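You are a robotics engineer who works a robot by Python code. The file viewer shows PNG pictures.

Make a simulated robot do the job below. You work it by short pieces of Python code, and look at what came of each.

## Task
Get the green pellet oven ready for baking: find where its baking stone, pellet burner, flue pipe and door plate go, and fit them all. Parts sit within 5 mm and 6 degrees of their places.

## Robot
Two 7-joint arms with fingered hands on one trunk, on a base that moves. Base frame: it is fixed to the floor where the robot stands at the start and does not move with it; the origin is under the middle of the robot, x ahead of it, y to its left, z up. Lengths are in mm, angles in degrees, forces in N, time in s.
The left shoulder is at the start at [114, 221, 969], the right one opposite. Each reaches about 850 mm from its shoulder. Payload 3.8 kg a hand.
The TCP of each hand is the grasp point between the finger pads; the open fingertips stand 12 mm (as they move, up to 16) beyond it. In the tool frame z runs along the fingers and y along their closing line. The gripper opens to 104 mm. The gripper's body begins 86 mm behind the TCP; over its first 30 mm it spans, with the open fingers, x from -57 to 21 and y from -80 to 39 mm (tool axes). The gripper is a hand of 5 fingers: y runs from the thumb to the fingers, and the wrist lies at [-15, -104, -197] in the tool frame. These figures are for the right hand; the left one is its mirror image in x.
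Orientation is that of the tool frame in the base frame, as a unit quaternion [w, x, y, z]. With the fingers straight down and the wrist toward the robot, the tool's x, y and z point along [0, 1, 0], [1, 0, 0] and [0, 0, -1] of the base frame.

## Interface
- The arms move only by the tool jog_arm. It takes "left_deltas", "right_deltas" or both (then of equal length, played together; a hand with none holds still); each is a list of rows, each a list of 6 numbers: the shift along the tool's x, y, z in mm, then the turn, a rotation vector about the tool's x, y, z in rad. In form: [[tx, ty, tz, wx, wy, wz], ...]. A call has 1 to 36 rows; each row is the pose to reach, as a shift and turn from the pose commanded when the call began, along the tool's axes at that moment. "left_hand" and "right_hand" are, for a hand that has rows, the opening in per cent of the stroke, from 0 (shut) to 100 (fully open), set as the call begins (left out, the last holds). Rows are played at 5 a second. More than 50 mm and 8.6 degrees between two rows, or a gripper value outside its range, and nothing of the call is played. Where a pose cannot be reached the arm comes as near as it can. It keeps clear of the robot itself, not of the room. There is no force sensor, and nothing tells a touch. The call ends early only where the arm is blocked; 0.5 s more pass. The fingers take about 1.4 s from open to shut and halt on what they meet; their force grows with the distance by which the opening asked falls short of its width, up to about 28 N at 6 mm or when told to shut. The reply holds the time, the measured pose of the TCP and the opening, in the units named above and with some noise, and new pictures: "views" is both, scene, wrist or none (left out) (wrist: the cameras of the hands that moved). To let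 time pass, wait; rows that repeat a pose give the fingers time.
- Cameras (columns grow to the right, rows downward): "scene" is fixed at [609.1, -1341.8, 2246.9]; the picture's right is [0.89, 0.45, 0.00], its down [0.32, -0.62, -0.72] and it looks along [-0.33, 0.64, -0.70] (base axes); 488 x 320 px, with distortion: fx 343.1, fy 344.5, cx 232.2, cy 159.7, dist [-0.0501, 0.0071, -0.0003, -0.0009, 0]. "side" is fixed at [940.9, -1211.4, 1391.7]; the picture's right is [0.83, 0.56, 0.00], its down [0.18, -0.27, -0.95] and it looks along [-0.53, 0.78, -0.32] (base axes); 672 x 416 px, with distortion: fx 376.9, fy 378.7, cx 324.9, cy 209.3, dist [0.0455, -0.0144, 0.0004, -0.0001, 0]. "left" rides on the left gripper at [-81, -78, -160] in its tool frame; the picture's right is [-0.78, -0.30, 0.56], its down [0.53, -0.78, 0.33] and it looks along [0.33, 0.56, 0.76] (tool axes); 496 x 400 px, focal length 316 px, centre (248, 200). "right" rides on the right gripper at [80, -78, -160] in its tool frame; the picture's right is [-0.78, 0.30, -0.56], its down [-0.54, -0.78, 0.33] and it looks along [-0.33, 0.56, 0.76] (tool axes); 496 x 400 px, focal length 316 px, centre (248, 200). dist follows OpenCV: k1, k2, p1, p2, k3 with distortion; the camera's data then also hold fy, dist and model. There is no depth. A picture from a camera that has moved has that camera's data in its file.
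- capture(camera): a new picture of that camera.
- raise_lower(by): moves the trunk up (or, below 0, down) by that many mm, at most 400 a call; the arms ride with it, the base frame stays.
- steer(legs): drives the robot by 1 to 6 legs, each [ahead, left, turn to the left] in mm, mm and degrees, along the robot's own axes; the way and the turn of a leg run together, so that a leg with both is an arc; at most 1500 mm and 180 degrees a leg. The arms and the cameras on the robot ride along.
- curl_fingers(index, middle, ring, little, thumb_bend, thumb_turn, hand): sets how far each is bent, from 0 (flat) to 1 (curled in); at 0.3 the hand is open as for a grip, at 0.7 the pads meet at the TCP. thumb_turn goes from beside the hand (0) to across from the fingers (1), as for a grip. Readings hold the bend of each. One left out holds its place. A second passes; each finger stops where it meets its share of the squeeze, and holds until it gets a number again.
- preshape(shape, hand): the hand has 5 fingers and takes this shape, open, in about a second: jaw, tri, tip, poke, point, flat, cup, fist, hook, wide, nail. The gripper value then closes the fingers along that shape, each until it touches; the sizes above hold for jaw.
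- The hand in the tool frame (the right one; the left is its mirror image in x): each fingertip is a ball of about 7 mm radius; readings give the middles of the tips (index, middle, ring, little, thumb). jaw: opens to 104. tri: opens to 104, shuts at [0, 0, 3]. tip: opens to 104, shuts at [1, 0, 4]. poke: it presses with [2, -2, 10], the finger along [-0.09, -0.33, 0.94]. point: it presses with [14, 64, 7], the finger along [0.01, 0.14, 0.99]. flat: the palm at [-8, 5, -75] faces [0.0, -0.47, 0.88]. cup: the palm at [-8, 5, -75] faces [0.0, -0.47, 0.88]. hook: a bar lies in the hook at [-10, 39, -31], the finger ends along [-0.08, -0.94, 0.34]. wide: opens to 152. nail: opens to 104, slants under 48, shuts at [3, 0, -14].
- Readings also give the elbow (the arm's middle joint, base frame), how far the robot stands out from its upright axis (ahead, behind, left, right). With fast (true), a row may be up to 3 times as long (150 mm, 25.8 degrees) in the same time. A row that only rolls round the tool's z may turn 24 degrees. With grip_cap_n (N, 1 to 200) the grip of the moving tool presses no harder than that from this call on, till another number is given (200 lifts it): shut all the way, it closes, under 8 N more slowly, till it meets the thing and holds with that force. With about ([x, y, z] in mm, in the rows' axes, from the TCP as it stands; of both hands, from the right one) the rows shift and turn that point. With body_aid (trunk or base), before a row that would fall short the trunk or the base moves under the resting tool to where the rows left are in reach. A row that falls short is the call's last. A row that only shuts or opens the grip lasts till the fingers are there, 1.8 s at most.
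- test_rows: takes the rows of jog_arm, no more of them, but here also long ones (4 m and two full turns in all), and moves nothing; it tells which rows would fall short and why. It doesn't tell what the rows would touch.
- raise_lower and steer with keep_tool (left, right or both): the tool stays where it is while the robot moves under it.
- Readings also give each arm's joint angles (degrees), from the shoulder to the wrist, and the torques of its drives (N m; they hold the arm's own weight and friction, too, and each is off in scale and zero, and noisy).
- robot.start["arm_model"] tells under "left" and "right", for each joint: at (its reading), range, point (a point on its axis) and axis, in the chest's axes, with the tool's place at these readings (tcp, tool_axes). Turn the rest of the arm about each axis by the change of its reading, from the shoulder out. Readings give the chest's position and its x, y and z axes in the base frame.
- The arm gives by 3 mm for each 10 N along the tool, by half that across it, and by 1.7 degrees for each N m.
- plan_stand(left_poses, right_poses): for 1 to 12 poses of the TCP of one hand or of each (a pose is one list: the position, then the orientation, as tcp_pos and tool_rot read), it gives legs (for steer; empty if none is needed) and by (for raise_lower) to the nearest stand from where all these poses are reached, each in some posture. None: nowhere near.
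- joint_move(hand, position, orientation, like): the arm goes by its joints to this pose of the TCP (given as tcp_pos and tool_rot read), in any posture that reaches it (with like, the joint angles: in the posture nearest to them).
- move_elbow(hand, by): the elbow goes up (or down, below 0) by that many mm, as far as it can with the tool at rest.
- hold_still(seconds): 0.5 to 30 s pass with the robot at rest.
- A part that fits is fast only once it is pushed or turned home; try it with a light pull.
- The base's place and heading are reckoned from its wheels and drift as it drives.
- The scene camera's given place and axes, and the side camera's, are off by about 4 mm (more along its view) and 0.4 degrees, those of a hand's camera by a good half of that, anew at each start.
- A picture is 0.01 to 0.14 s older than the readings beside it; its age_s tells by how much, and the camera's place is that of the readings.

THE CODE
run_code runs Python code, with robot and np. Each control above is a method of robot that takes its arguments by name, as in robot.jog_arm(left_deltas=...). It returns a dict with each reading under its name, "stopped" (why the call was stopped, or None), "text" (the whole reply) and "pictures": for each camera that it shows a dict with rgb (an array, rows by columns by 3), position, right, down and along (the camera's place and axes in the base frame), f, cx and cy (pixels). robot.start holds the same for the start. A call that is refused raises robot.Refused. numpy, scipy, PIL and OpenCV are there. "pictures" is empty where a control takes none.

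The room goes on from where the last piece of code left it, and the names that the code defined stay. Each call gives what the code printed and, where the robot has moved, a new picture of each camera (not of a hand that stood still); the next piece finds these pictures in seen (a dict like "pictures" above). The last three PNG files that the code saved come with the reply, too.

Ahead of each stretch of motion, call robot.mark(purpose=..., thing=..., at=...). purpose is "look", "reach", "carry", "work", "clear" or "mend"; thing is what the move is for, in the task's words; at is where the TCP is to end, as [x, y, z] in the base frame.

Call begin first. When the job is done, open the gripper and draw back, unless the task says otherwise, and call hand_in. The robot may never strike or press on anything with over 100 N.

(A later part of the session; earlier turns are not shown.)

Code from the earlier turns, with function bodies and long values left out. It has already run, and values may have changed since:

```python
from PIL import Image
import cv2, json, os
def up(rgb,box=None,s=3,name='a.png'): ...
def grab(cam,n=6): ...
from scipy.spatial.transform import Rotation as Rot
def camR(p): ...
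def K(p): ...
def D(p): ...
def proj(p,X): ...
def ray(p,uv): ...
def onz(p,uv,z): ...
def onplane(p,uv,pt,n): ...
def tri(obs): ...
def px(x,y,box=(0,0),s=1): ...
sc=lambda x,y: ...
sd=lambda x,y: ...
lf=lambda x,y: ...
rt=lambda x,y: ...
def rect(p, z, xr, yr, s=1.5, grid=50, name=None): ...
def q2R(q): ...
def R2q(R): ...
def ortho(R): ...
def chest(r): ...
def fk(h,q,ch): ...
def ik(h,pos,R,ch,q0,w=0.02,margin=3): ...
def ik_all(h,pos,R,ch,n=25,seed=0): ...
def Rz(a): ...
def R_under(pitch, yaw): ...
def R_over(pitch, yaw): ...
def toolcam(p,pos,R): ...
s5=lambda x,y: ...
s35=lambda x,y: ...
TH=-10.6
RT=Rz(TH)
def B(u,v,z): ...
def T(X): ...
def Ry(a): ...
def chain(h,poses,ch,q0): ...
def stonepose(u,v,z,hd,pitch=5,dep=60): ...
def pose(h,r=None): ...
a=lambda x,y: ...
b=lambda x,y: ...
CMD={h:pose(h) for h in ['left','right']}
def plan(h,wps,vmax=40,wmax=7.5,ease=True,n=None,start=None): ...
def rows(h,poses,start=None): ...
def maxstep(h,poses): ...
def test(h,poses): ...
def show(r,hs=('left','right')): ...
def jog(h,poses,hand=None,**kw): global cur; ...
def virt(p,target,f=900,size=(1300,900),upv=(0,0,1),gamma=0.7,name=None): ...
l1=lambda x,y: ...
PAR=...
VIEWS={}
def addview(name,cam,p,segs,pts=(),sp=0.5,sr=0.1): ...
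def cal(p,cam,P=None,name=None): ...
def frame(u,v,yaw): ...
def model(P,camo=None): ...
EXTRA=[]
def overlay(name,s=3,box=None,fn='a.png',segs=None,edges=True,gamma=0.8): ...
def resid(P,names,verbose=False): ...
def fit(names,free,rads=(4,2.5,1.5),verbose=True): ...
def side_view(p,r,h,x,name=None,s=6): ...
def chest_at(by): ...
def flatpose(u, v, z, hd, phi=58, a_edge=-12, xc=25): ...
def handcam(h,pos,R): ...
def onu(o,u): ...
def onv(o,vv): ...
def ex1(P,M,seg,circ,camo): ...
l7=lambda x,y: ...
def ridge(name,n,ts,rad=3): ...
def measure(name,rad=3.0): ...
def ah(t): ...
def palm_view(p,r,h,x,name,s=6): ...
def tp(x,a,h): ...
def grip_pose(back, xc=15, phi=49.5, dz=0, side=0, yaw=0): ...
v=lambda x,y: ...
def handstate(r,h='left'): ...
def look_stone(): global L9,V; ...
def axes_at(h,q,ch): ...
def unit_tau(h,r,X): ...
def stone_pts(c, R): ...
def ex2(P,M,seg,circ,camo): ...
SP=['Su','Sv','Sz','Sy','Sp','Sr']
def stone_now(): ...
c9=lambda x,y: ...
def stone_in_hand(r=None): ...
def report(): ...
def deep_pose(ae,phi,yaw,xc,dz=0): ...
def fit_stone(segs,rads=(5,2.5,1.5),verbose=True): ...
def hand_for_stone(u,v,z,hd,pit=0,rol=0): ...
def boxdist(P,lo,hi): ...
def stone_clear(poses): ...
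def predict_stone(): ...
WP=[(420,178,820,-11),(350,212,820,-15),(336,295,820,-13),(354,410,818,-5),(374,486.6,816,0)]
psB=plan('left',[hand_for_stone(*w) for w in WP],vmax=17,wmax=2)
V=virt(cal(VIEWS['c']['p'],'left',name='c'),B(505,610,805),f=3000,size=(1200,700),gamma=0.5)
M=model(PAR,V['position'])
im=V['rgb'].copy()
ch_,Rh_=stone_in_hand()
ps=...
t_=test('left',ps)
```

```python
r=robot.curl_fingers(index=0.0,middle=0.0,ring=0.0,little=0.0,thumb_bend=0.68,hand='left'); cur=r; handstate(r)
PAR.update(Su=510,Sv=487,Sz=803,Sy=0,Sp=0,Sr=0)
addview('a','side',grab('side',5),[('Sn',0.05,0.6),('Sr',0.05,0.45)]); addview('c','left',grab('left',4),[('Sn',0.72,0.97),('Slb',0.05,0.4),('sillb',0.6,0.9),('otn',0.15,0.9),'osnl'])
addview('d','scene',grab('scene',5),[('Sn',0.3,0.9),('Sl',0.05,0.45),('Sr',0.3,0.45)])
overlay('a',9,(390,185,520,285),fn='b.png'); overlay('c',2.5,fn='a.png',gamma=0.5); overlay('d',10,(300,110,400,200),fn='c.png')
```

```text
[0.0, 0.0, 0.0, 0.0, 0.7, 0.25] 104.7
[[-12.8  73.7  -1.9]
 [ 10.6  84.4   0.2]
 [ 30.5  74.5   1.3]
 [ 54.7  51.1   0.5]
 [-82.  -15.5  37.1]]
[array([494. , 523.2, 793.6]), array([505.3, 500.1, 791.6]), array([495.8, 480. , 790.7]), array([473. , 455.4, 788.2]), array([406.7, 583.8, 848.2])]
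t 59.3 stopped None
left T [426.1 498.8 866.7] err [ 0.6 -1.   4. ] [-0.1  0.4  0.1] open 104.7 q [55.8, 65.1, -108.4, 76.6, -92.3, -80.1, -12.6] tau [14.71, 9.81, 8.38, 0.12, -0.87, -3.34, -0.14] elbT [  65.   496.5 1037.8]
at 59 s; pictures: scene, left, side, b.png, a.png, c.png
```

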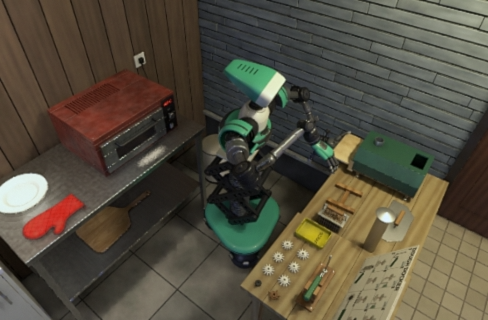

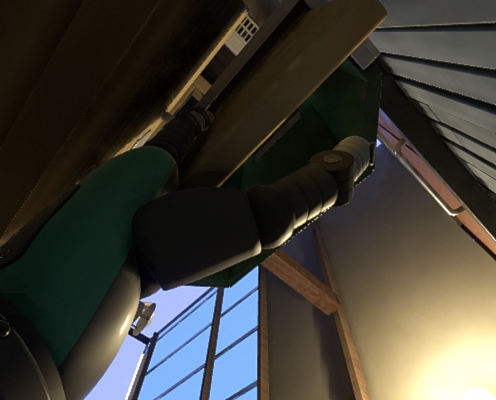

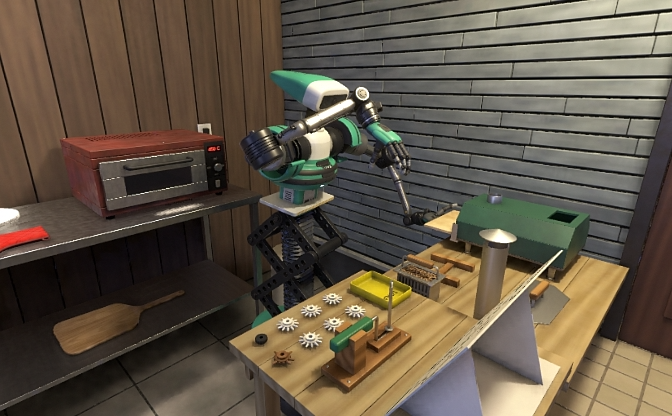

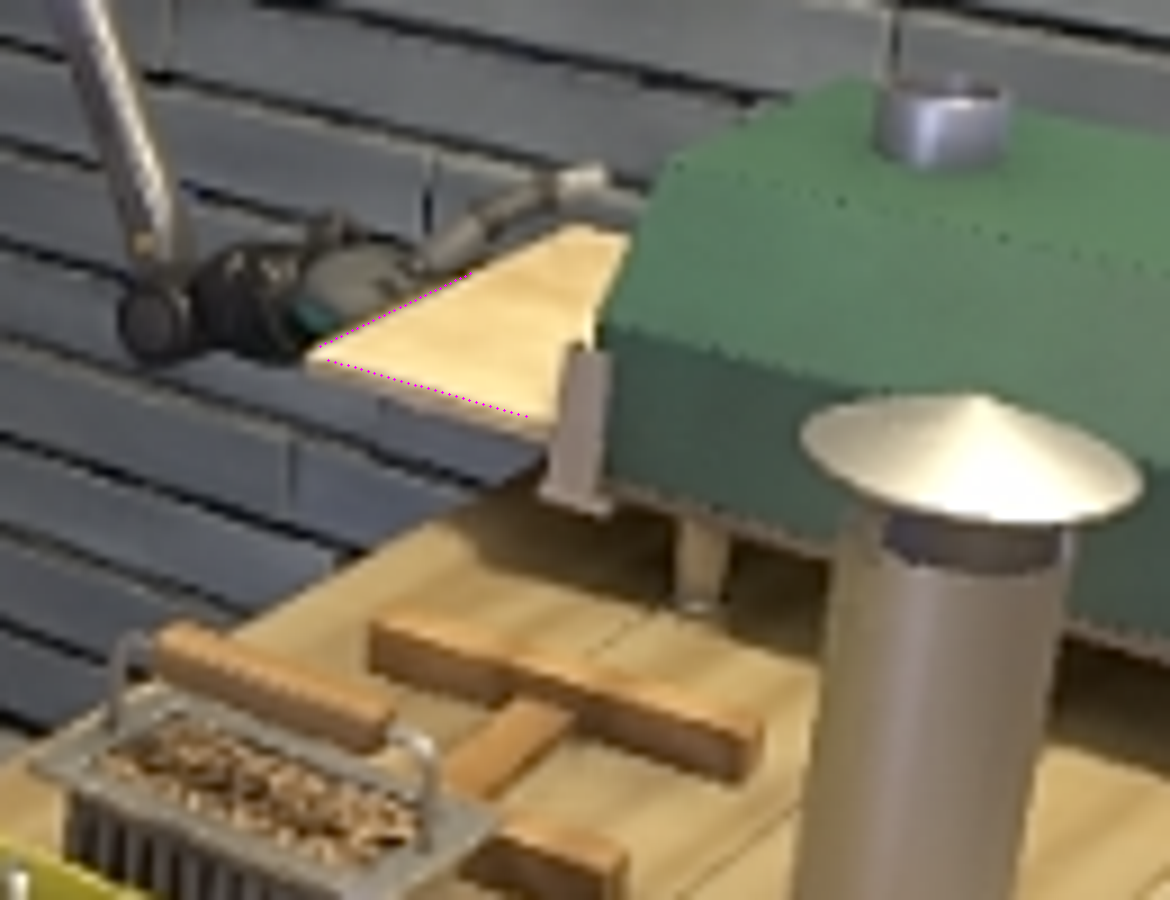

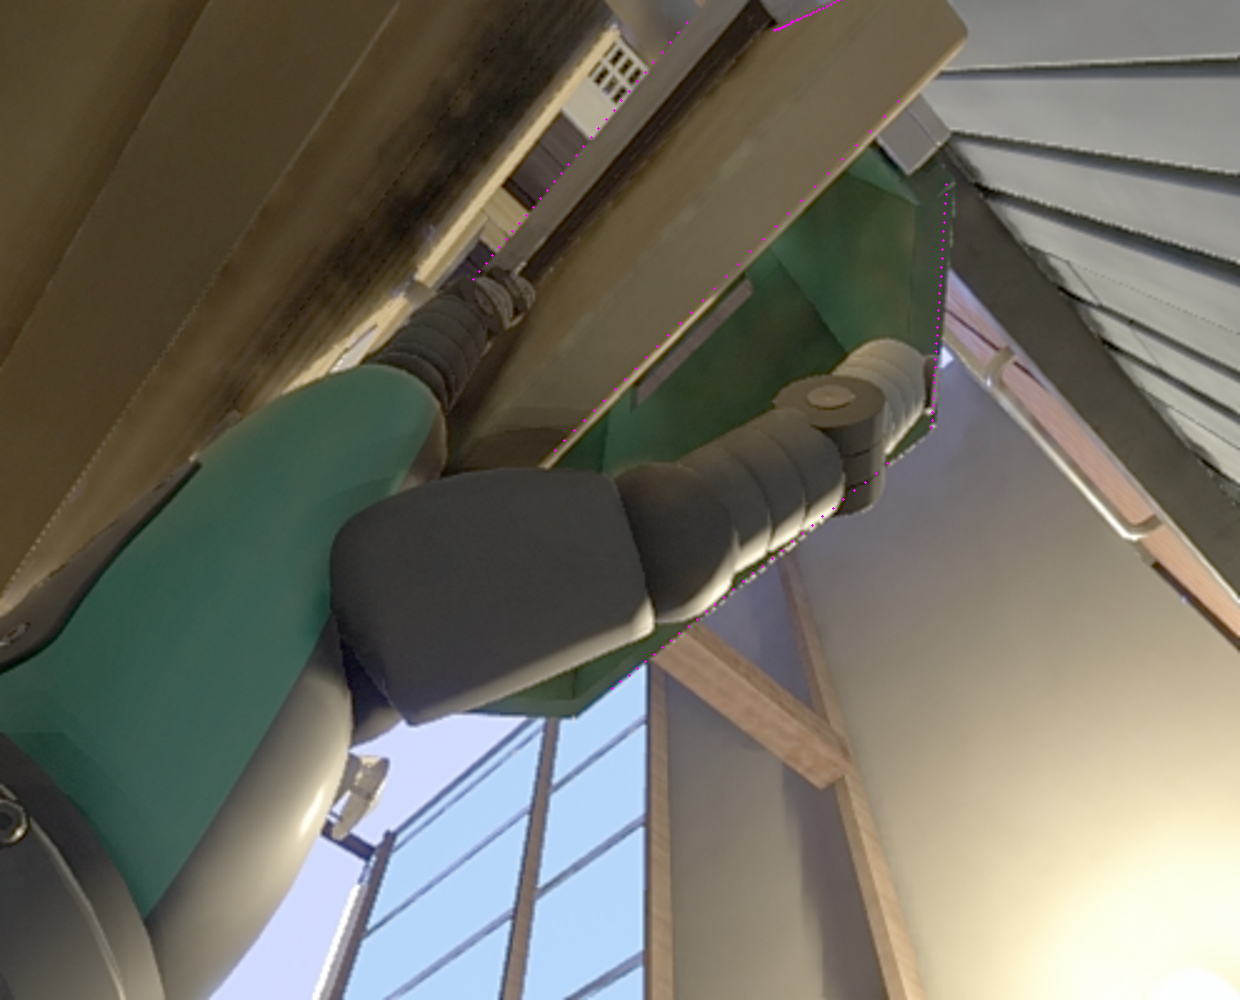

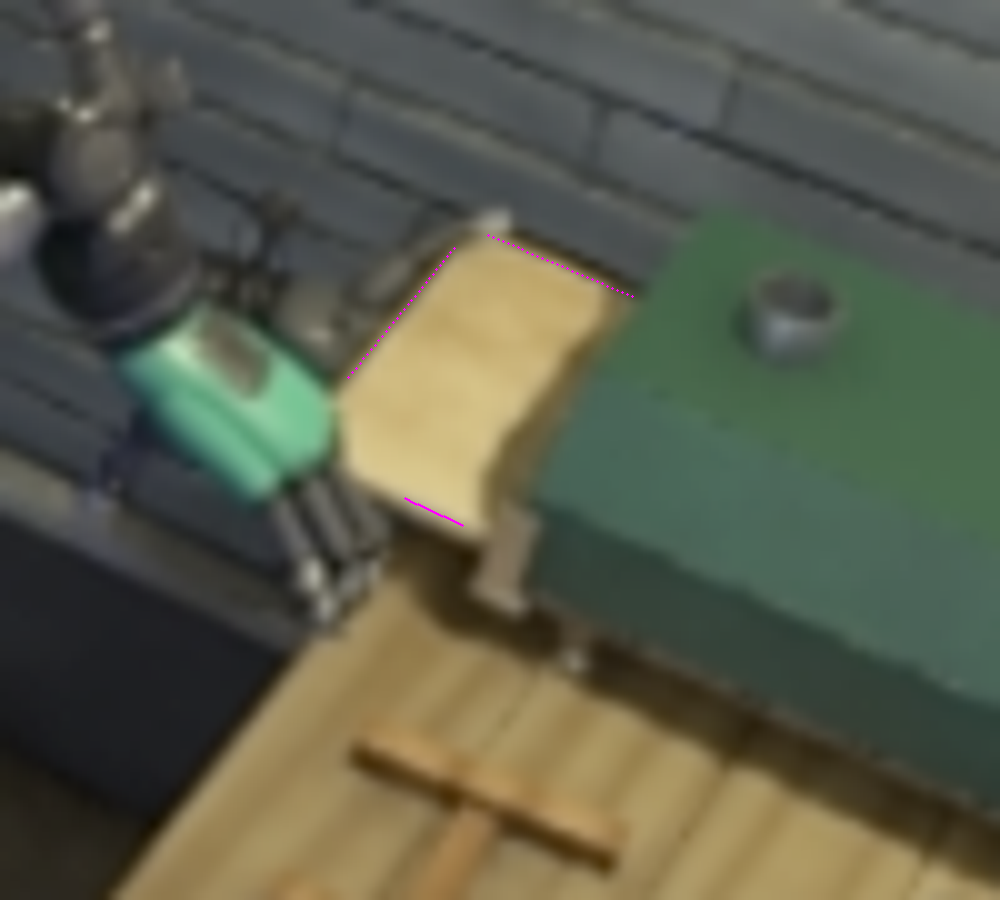

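```python
def palm_pose(u,z,phi,v=487,xc=18,ae=-36,roll=0):
    R=RT@Rot.from_euler('x',roll,degrees=True).as_matrix()@RT.T@R_under(phi,TH); return B(u,v,z)-R@tp(xc,ae,0),R
p,R=CMD['left']; print('contact now',T(p+R@tp(-5,-36,0)),T(p+R@tp(18,-36,0)), Rot.from_matrix(RT.T@R@R_under(58.7,TH).T@RT).as_rotvec(degrees=True))
wp=[palm_pose(386,796.5,52,v=490,roll=3.5),palm_pose(388,798,45,v=490),palm_pose(410,798.5,44,v=490),palm_pose(441,798.5,43.5,v=490)]
robot.mark(purpose='work',thing='baking stone',at=list(map(float,wp[-1][0])))
ps=plan('left',wp,vmax=10,wmax=2.5)
for p,R in ps: print('tip',T(p+R@tp(10,84.4,1)),'finger top',T(p+R@tp(10,39,4)),'back',T(p+R@tp(10,0,-31)))
t_=test('left',ps)
```

```text
contact now [384.8 513.2 798.1] [385.3 490.5 794.9] [8.  0.5 1.1]
tip [505.2 501.4 787.9] finger top [460.2 499.8 794.3] back [418.5 503.3 762.7]
tip [505.  500.9 785. ] finger top [460.2 499.6 792.7] back [417.8 502.6 762.1]
tip [504.9 500.2 781.3] finger top [460.3 499.1 790.4] back [416.9 501.5 761.2]
tip [504.7 499.3 777.5] finger top [460.5 498.6 788.2] back [416.1 500.4 760.4]
tip [504.1 499.  773.2] finger top [460.3 498.5 785.5] back [414.9 499.7 759.3]
tip [503.2 498.7 768.7] finger top [459.9 498.4 782.6] back [413.6 499.1 758.1]
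tip [503.1 498.3 764.8] finger top [460.3 498.2 780.4] back [413.1 498.4 757.6]
tip [507.  498.3 763.3] finger top [464.6 498.3 779.6] back [416.9 498.3 757.8]
tip [516.7 498.2 762.7] finger top [474.4 498.2 779.3] back [426.6 498.2 757.8]
tip [526.6 498.  762.1] finger top [484.4 498.  779.1] back [436.4 498.  757.9]
tip [535.9 498.  761.8] finger top [493.7 498.  778.9] back [445.7 498.  757.8]
tip [545.2 498.  761.5] finger top [503.1 498.  778.7] back [455.  498.  757.7]
tip [552.2 498.  761.3] finger top [510.1 498.  778.5] back [462.  498.  757.7]
tip [555.5 498.  761.2] finger top [513.4 498.  778.5] back [465.3 498.  757.7]
test 14 [10.5  2.4] every row is in reach
left fingertips at the last pose, as now bent (base frame): [[631.0, 411.0, 763.0], [639.0, 388.0, 762.0], [625.0, 369.0, 766.0], [598.0, 349.0, 773.0], [573.0, 493.0, 828.0]]
at 59 s; pictures: scene, side
```

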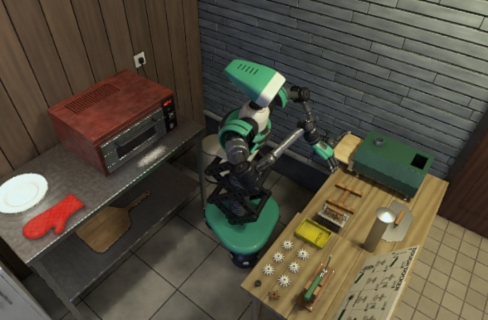

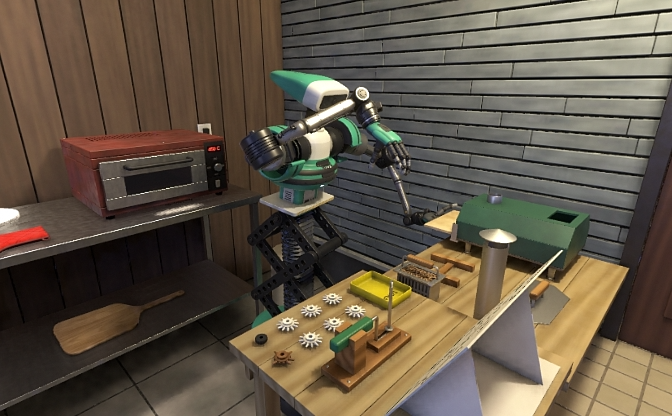

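```python
wp=[palm_pose(386,796,52,v=490,roll=3.5),palm_pose(388,797.5,43,v=490),palm_pose(410,798,42,v=490),palm_pose(438,798,42,v=490)]
ps=plan('left',wp,vmax=10,wmax=2.5)
r=jog('left',ps); handstate(r)
PAR.update(Su=560,Sv=487,Sz=803,Sy=0,Sp=0,Sr=0)
addview('a','side',grab('side',5),[('Sn',0.05,0.6),('Sr',0.05,0.25)]); addview('c','left',grab('left',4),[('Sn',0.72,0.97),('Slb',0.05,0.25),('sillb',0.6,0.9)])
addview('d','scene',grab('scene',5),[('Sn',0.1,0.9),('Sl',0.05,0.2)])
overlay('a',9,(390,185,520,285),fn='b.png'); overlay('c',2.5,fn='a.png',gamma=0.5); overlay('d',10,(300,110,400,200),fn='c.png')
```

```text
t 62.6 stopped None
left T [492.3 505.3 850.8] err [-3.  -2.7  0.8] [0.5 0.1 0.1] open 102.5 q [62.3, 65.7, -107.3, 79.5, -87.2, -56.9, -7.8] tau [14.73, 6.09, 8.54, 0.11, -0.15, -1.66, 0.04] elbT [  70.7  497.9 1055.4]
[0.0, 0.0, 0.0, 0.0, 0.39, 0.25] 102.5
[[-12.2  72.6   1.5]
 [ 11.6  84.2   2.3]
 [ 33.1  73.6   2.2]
 [ 54.7  51.1   0.5]
 [-79.5 -15.1  36.9]]
[array([537.3, 518.2, 762.9]), array([548.4, 494.5, 759.5]), array([538.5, 472.9, 762.9]), array([516.9, 451.3, 768.8]), array([467.1, 584.9, 827. ])]
t 62.6 stopped None
left T [492.3 505.3 850.8] err [-3.  -2.7  0.8] [0.5 0.1 0.1] open 102.5 q [62.3, 65.7, -107.3, 79.5, -87.2, -56.9, -7.8] tau [14.73, 6.09, 8.54, 0.11, -0.15, -1.66, 0.04] elbT [  70.7  497.9 1055.4]
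at 63 s; pictures: scene, left, side, b.png, a.png, c.png
```

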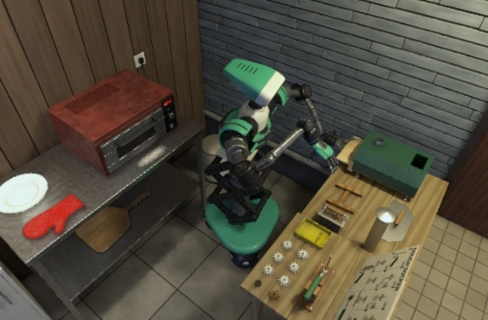

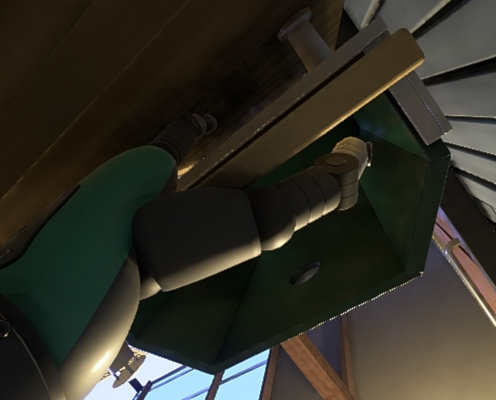

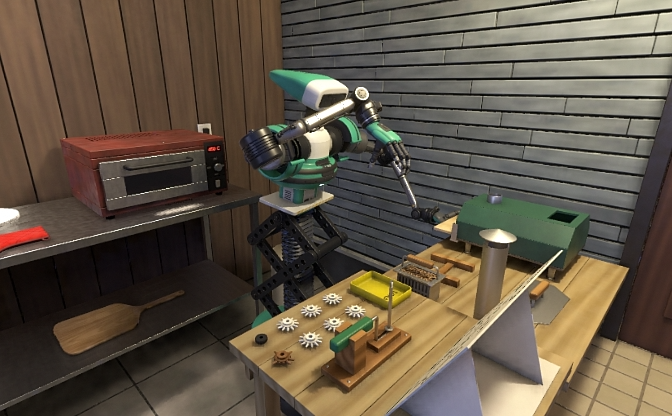

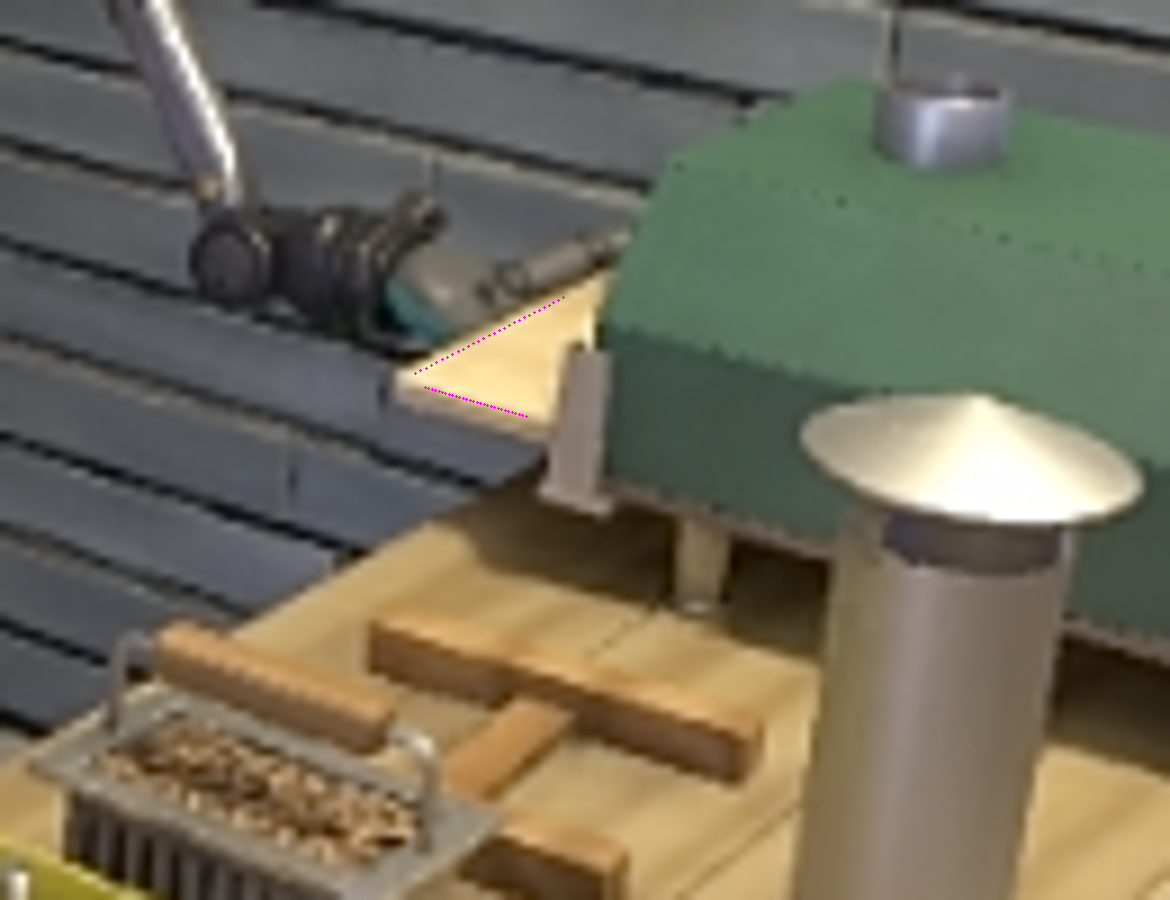

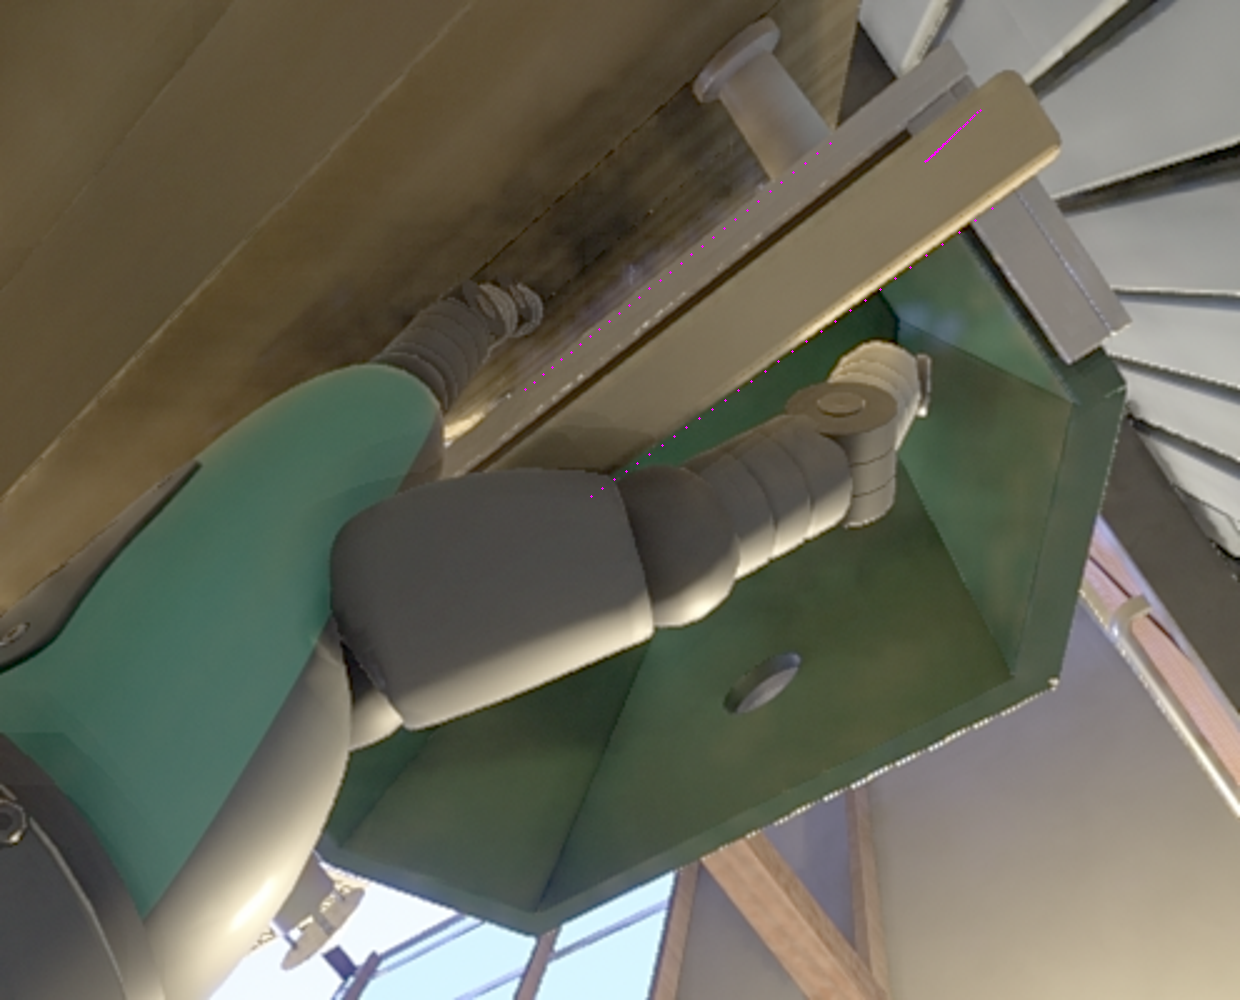

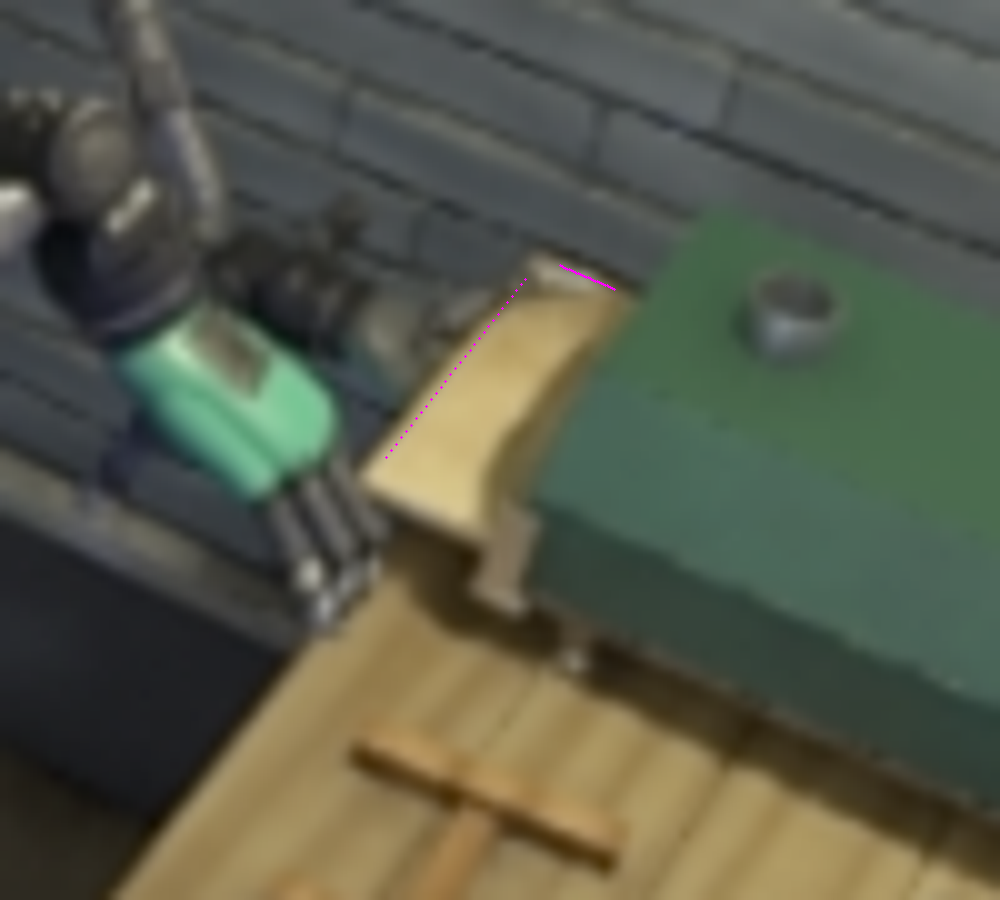

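```python
def tip_pose(u,v,z,phi):
    R=R_under(phi,TH); return B(u,v,z)-R@tp(11.3,84.2,2.3),R
p,R=CMD['left']; print(T(p+R@tp(11.3,84.2,2.3)))
wp=[tip_pose(520,495,756,42),tip_pose(440,490,768,43),tip_pose(411,487.5,784,44),tip_pose(409,487,803.5,44)]
robot.mark(purpose='work',thing='baking stone',at=list(map(float,tip_pose(529,487,803.5,44)[0])))
ps=plan('left',wp,vmax=20)
ps2=plan('left',[tip_pose(510,487,803.5,44)],vmax=13,start=ps[-1])[:-1]+[tip_pose(u,487,803.5,44) for u in (513,518,522,525,528,530,530)]
for p,R in ps+ps2[:3]: print(T(p+R@tp(11.3,84.2,2.3)),end=' ')
t_=test('left',ps+ps2)
if 'every row' in t_['text']:
    r=jog('left',ps+ps2); handstate(r)
    PAR.update(Su=659,Sv=487,Sz=803,Sy=0,Sp=0,Sr=0)
    addview('c','left',grab('left',6),[('Sn',0.6,0.97),('sillb',0.6,0.9)]); overlay('c',2.5,fn='a.png',gamma=0.5)
    V=virt(cal(VIEWS['c']['p'],'left'),B(530,560,810),f=1400,size=(1300,700),gamma=0.5,name='b.png')
```

```text
[551.7 496.7 759. ]
[545.3 496.4 758. ] [531.7 495.6 756.5] [513.7 494.6 756.2] [495.7 493.6 757.5] [477.6 492.5 760. ] [459.9 491.4 763.4] [442.7 490.2 767.3] [424.  488.7 773.5] [411.1 487.5 783.7] [409.2 487.1 796. ] [409.  487.  803.5] [413.3 487.  803.5] [422.5 487.  803.5] [434.9 487.  803.5] test 27 [20.3  0.5] every row is in reach
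left fingertips at the last pose, as now bent (base frame): [[605.0, 406.0, 807.0], [612.0, 382.0, 804.0], [598.0, 362.0, 807.0], [571.0, 344.0, 814.0], [545.0, 487.0, 868.0]]
t 68.5 stopped None
left T [465.2 498.3 893.3] err [-5.2 -0.   0.8] [0.1 1.9 0.2] open 102.2 q [65.5, 75.8, -107.4, 93.8, -86.4, -54.4, -12.9] tau [14.12, 3.52, 9.87, 0.59, -0.28, -1.29, 0.01] elbT [  37.5  512.3 1083.1]
[0.0, 0.0, 0.0, 0.0, 0.38, 0.25] 102.2
[[-12.2  72.6   1.5]
 [  9.9  84.8   2.4]
 [ 33.1  73.6   2.2]
 [ 54.7  51.1   0.5]
 [-79.5 -15.1  36.9]]
[array([510.7, 510.7, 805.6]), array([522.5, 488.7, 802.3]), array([512. , 465.4, 805.9]), array([490.3, 443.8, 811.8]), array([440. , 577.7, 868.8])]
t 68.5 stopped None
left T [465.2 498.3 893.3] err [-5.2 -0.   0.8] [0.1 1.9 0.2] open 102.2 q [65.5, 75.8, -107.4, 93.8, -86.4, -54.4, -12.9] tau [14.12, 3.52, 9.87, 0.59, -0.28, -1.29, 0.01] elbT [  37.5  512.3 1083.1]
at 68 s; pictures: scene, left, side, a.png, b.png
```

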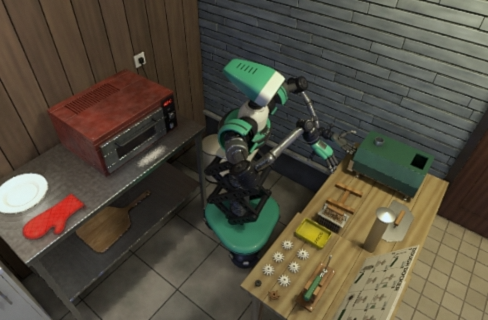

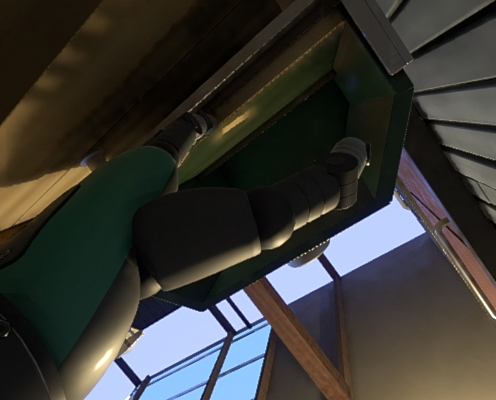

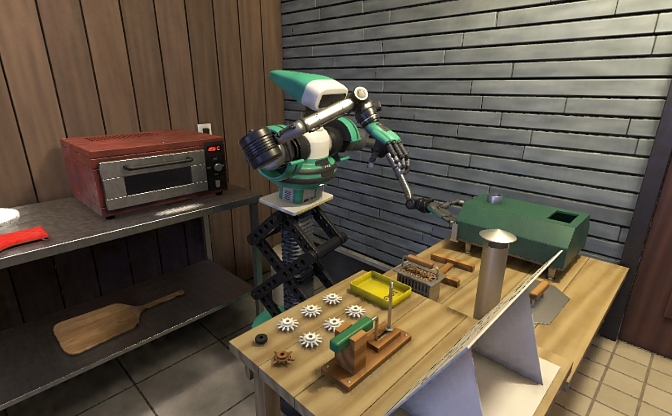

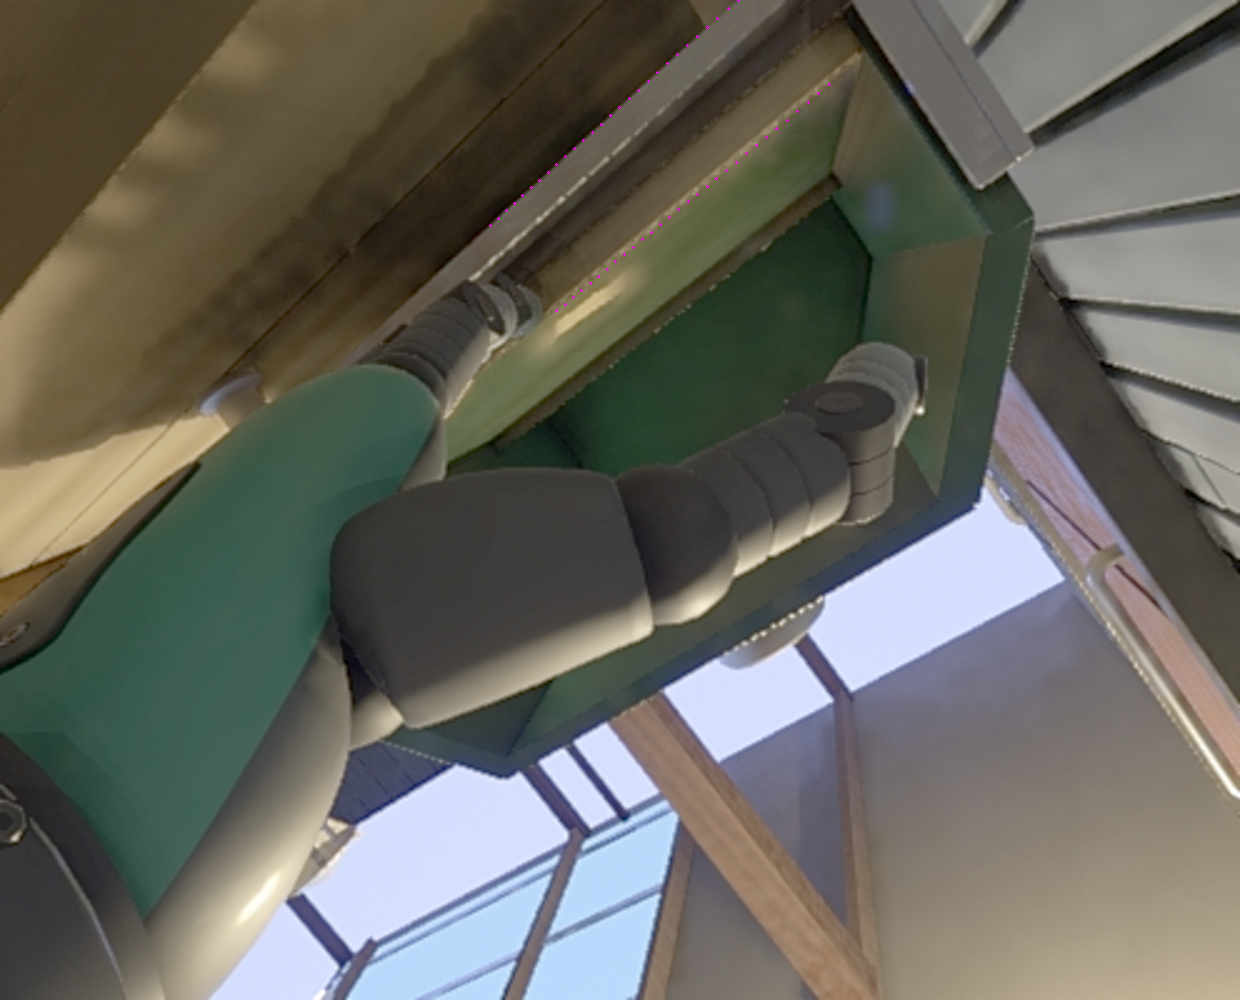

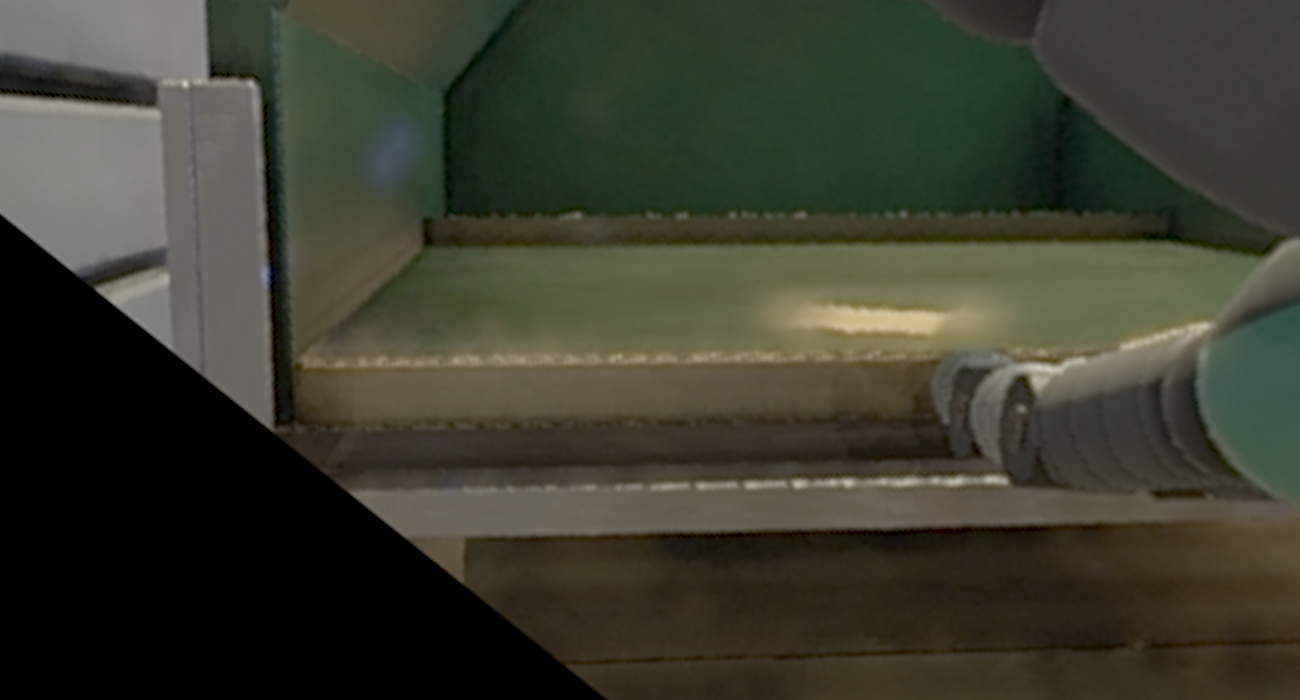

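```python
v=lambda x,y:(V,np.array([x,y],float))
print('cam',T(V['position']),'stop ends',onv(v(424,230),621.7),onv(v(1168,225),351.7),'back wall',onv(v(446,150),621.7),onv(v(1060,150),351.7),'mouth left',onu(v(283,200),530.5),'stone corner',onu(v(300,390),531))
Lb=VIEWS['c']['p']; Rb=cur
ps=[tip_pose(u,487,z,44) for u,z in ((531,804.5),(532.5,805.5),(534,806),(535.5,806),(536.5,806),(536.5,806))]
r=jog('left',ps); handstate(r)
addview('c','left',grab('left',6),[]); V=virt(cal(VIEWS['c']['p'],'left'),B(530,560,810),f=1400,size=(1300,700),gamma=0.5,name='b.png')
```

```text
cam [294.8 577.1 845.5] stop ends [804.2 621.7 813.2] [791.3 351.7 814.6] back wall [923.5 621.7 840.8] [903.5 351.7 840.8] mouth left [530.5 620.6 835.6] stone corner [531.  619.1 803.7]
t 70.2 stopped None
left T [468.5 496.8 898.9] err [-8.4 -1.5  3.9] [ 0.   2.9 -0.1] open 102.2 q [66.3, 76.4, -107.0, 94.4, -86.1, -52.2, -13.0] tau [13.81, -1.83, 9.54, 0.36, 0.02, 0.52, 0.03] elbT [  34.2  516.3 1090.3]
[0.0, 0.0, 0.0, 0.0, 0.38, 0.25] 102.2
[[-12.2  72.6   1.5]
 [  9.8  86.   -0.8]
 [ 33.1  73.6   2.2]
 [ 54.7  51.1   0.5]
 [-79.5 -15.1  36.9]]
[array([512.5, 508.9, 810.4]), array([524.1, 486.9, 803.4]), array([513.5, 463.6, 810.7]), array([491.9, 442.1, 817. ]), array([443.3, 576.3, 874.8])]
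t 70.2 stopped None
left T [468.5 496.8 898.9] err [-8.4 -1.5  3.9] [ 0.   2.9 -0.1] open 102.2 q [66.3, 76.4, -107.0, 94.4, -86.1, -52.2, -13.0] tau [13.81, -1.83, 9.54, 0.36, 0.02, 0.52, 0.03] elbT [  34.2  516.3 1090.3]
at 70 s; pictures: scene, left, side, b.png
```

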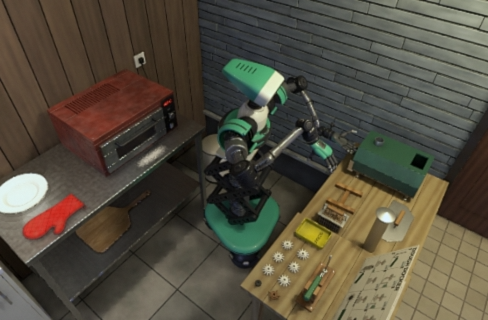

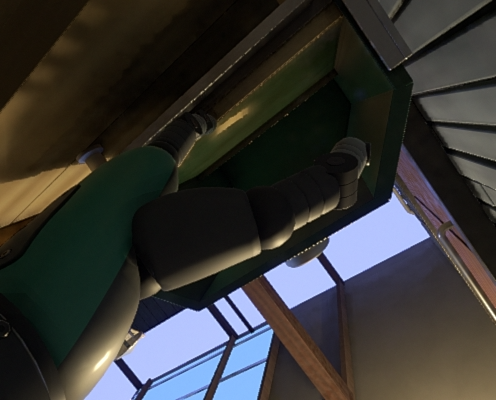

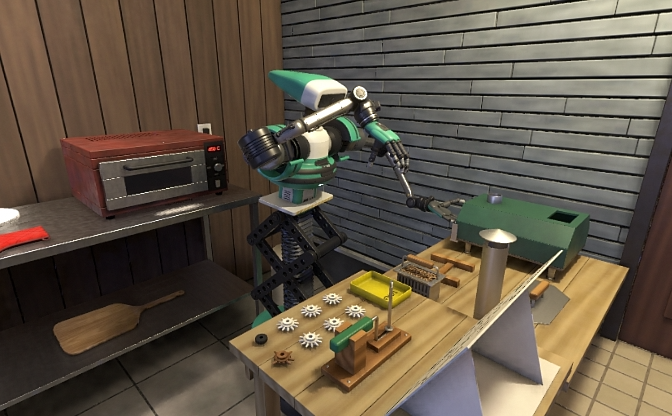

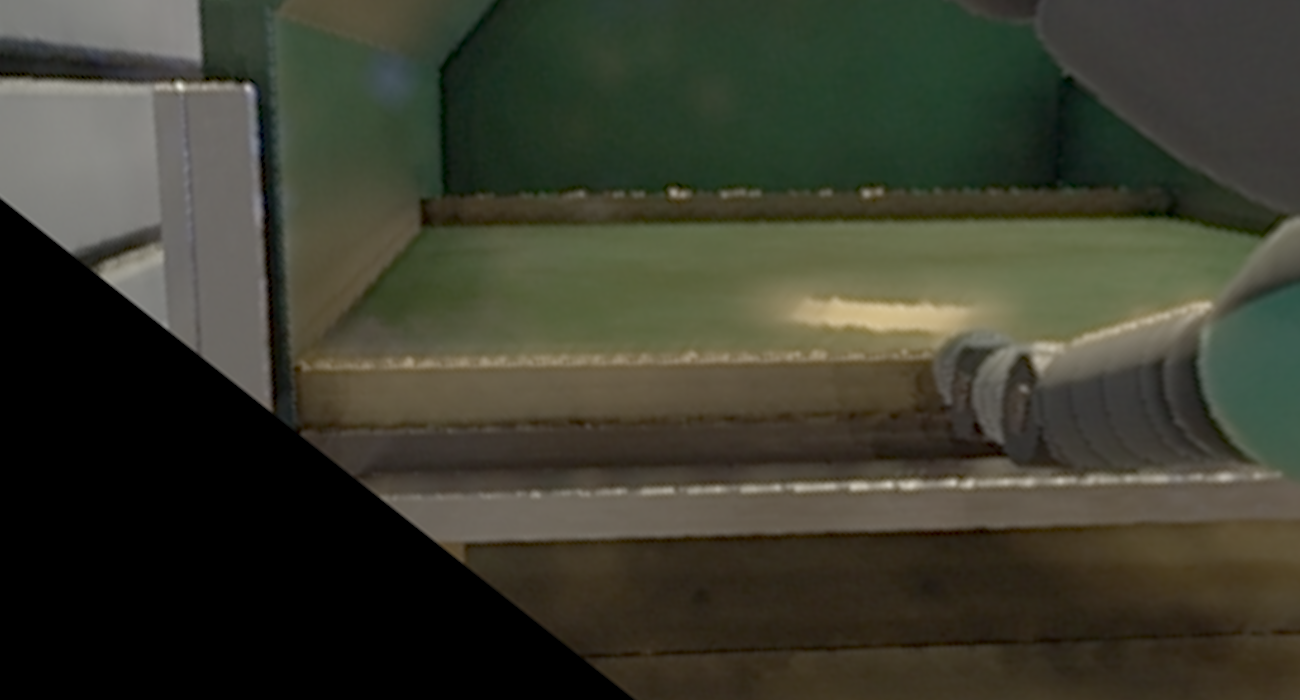

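```python
PAR.update(bf=-11.5,zbt=857,bwall=369,zst=818)
def ex3(P,M,seg,circ,camo):
    F=frame(P['ou'],P['ov'],P['oy']); w=P['iw']; zf=P['zf']; u0=P['bf']
    for s,nm in((-1,'r'),(1,'l')):
        seg('bi'+nm,F(u0,s*P['bi'],P['zs']),F(u0,s*P['bi'],P['zbt'])); seg('bo'+nm,F(u0,s*P['bo'],P['zs']),F(u0,s*P['bo'],P['zbt']))
        seg('bt'+nm,F(u0,s*P['bi'],P['zbt']),F(u0,s*P['bo'],P['zbt'])); seg('bts'+nm,F(u0,s*P['bo'],P['zbt']),F(P['bu1'],s*P['bo'],P['zbt']))
        seg('btb'+nm,F(u0+P['lipt'],s*P['bi'],P['zbt']),F(u0+P['lipt'],s*(P['bo']-4),P['zbt']))
        seg('btm'+nm,F(u0+P['lipt']/2,s*P['bi'],P['zbt']),F(u0+P['lipt']/2,s*(P['bo']-4),P['zbt']))
        seg('stop'+nm,F(P['stp'],s*w,zf),F(P['stp'],s*w,P['zst'])); seg('bw'+nm,F(P['bwall'],s*w,P['zst']),F(P['bwall'],s*w,P['izs']))
    seg('stopt',F(P['stp'],-w,P['zst']),F(P['stp'],w,P['zst']))
EXTRA[:]=[ex1,ex2,ex3]
VIEWS['L3']['segs']=[s for s in VIEWS['L3']['segs']]+[('stopt',0.1,0.9),('btr',0.15,0.7,2)]
VIEWS['L0']['ridges']=[('cm',np.linspace(0.55,1.15,12)),('btmr',[0.2,0.5,0.8])]
addview('L10','left',VIEWS['c']['p'],[('sillb',0.6,0.9),('sillt',0.55,0.9,1.5),('bil',0.2,0.95),('bol',0.4,0.95),('btl',0.15,0.85),('ivl',0.85,0.98),('isl',0.1,0.9),('osnl',0.1,0.9),('otn',0.3,0.95),('itop',0.3,0.95),('stopl',0.6,0.95),('stopt',0.15,0.95),('bwl',0.2,0.9),('bwr',0.2,0.6),('Sn',0.6,0.97),('Sf',0.15,0.95),('Sl',0.1,0.9),('ffront',0.6,0.95,1.5)])
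overlay('L10',3.5,(130,0,440,320),fn='a.png',gamma=0.5,edges=False)
```

```text
at 70 s; pictures: a.png
```

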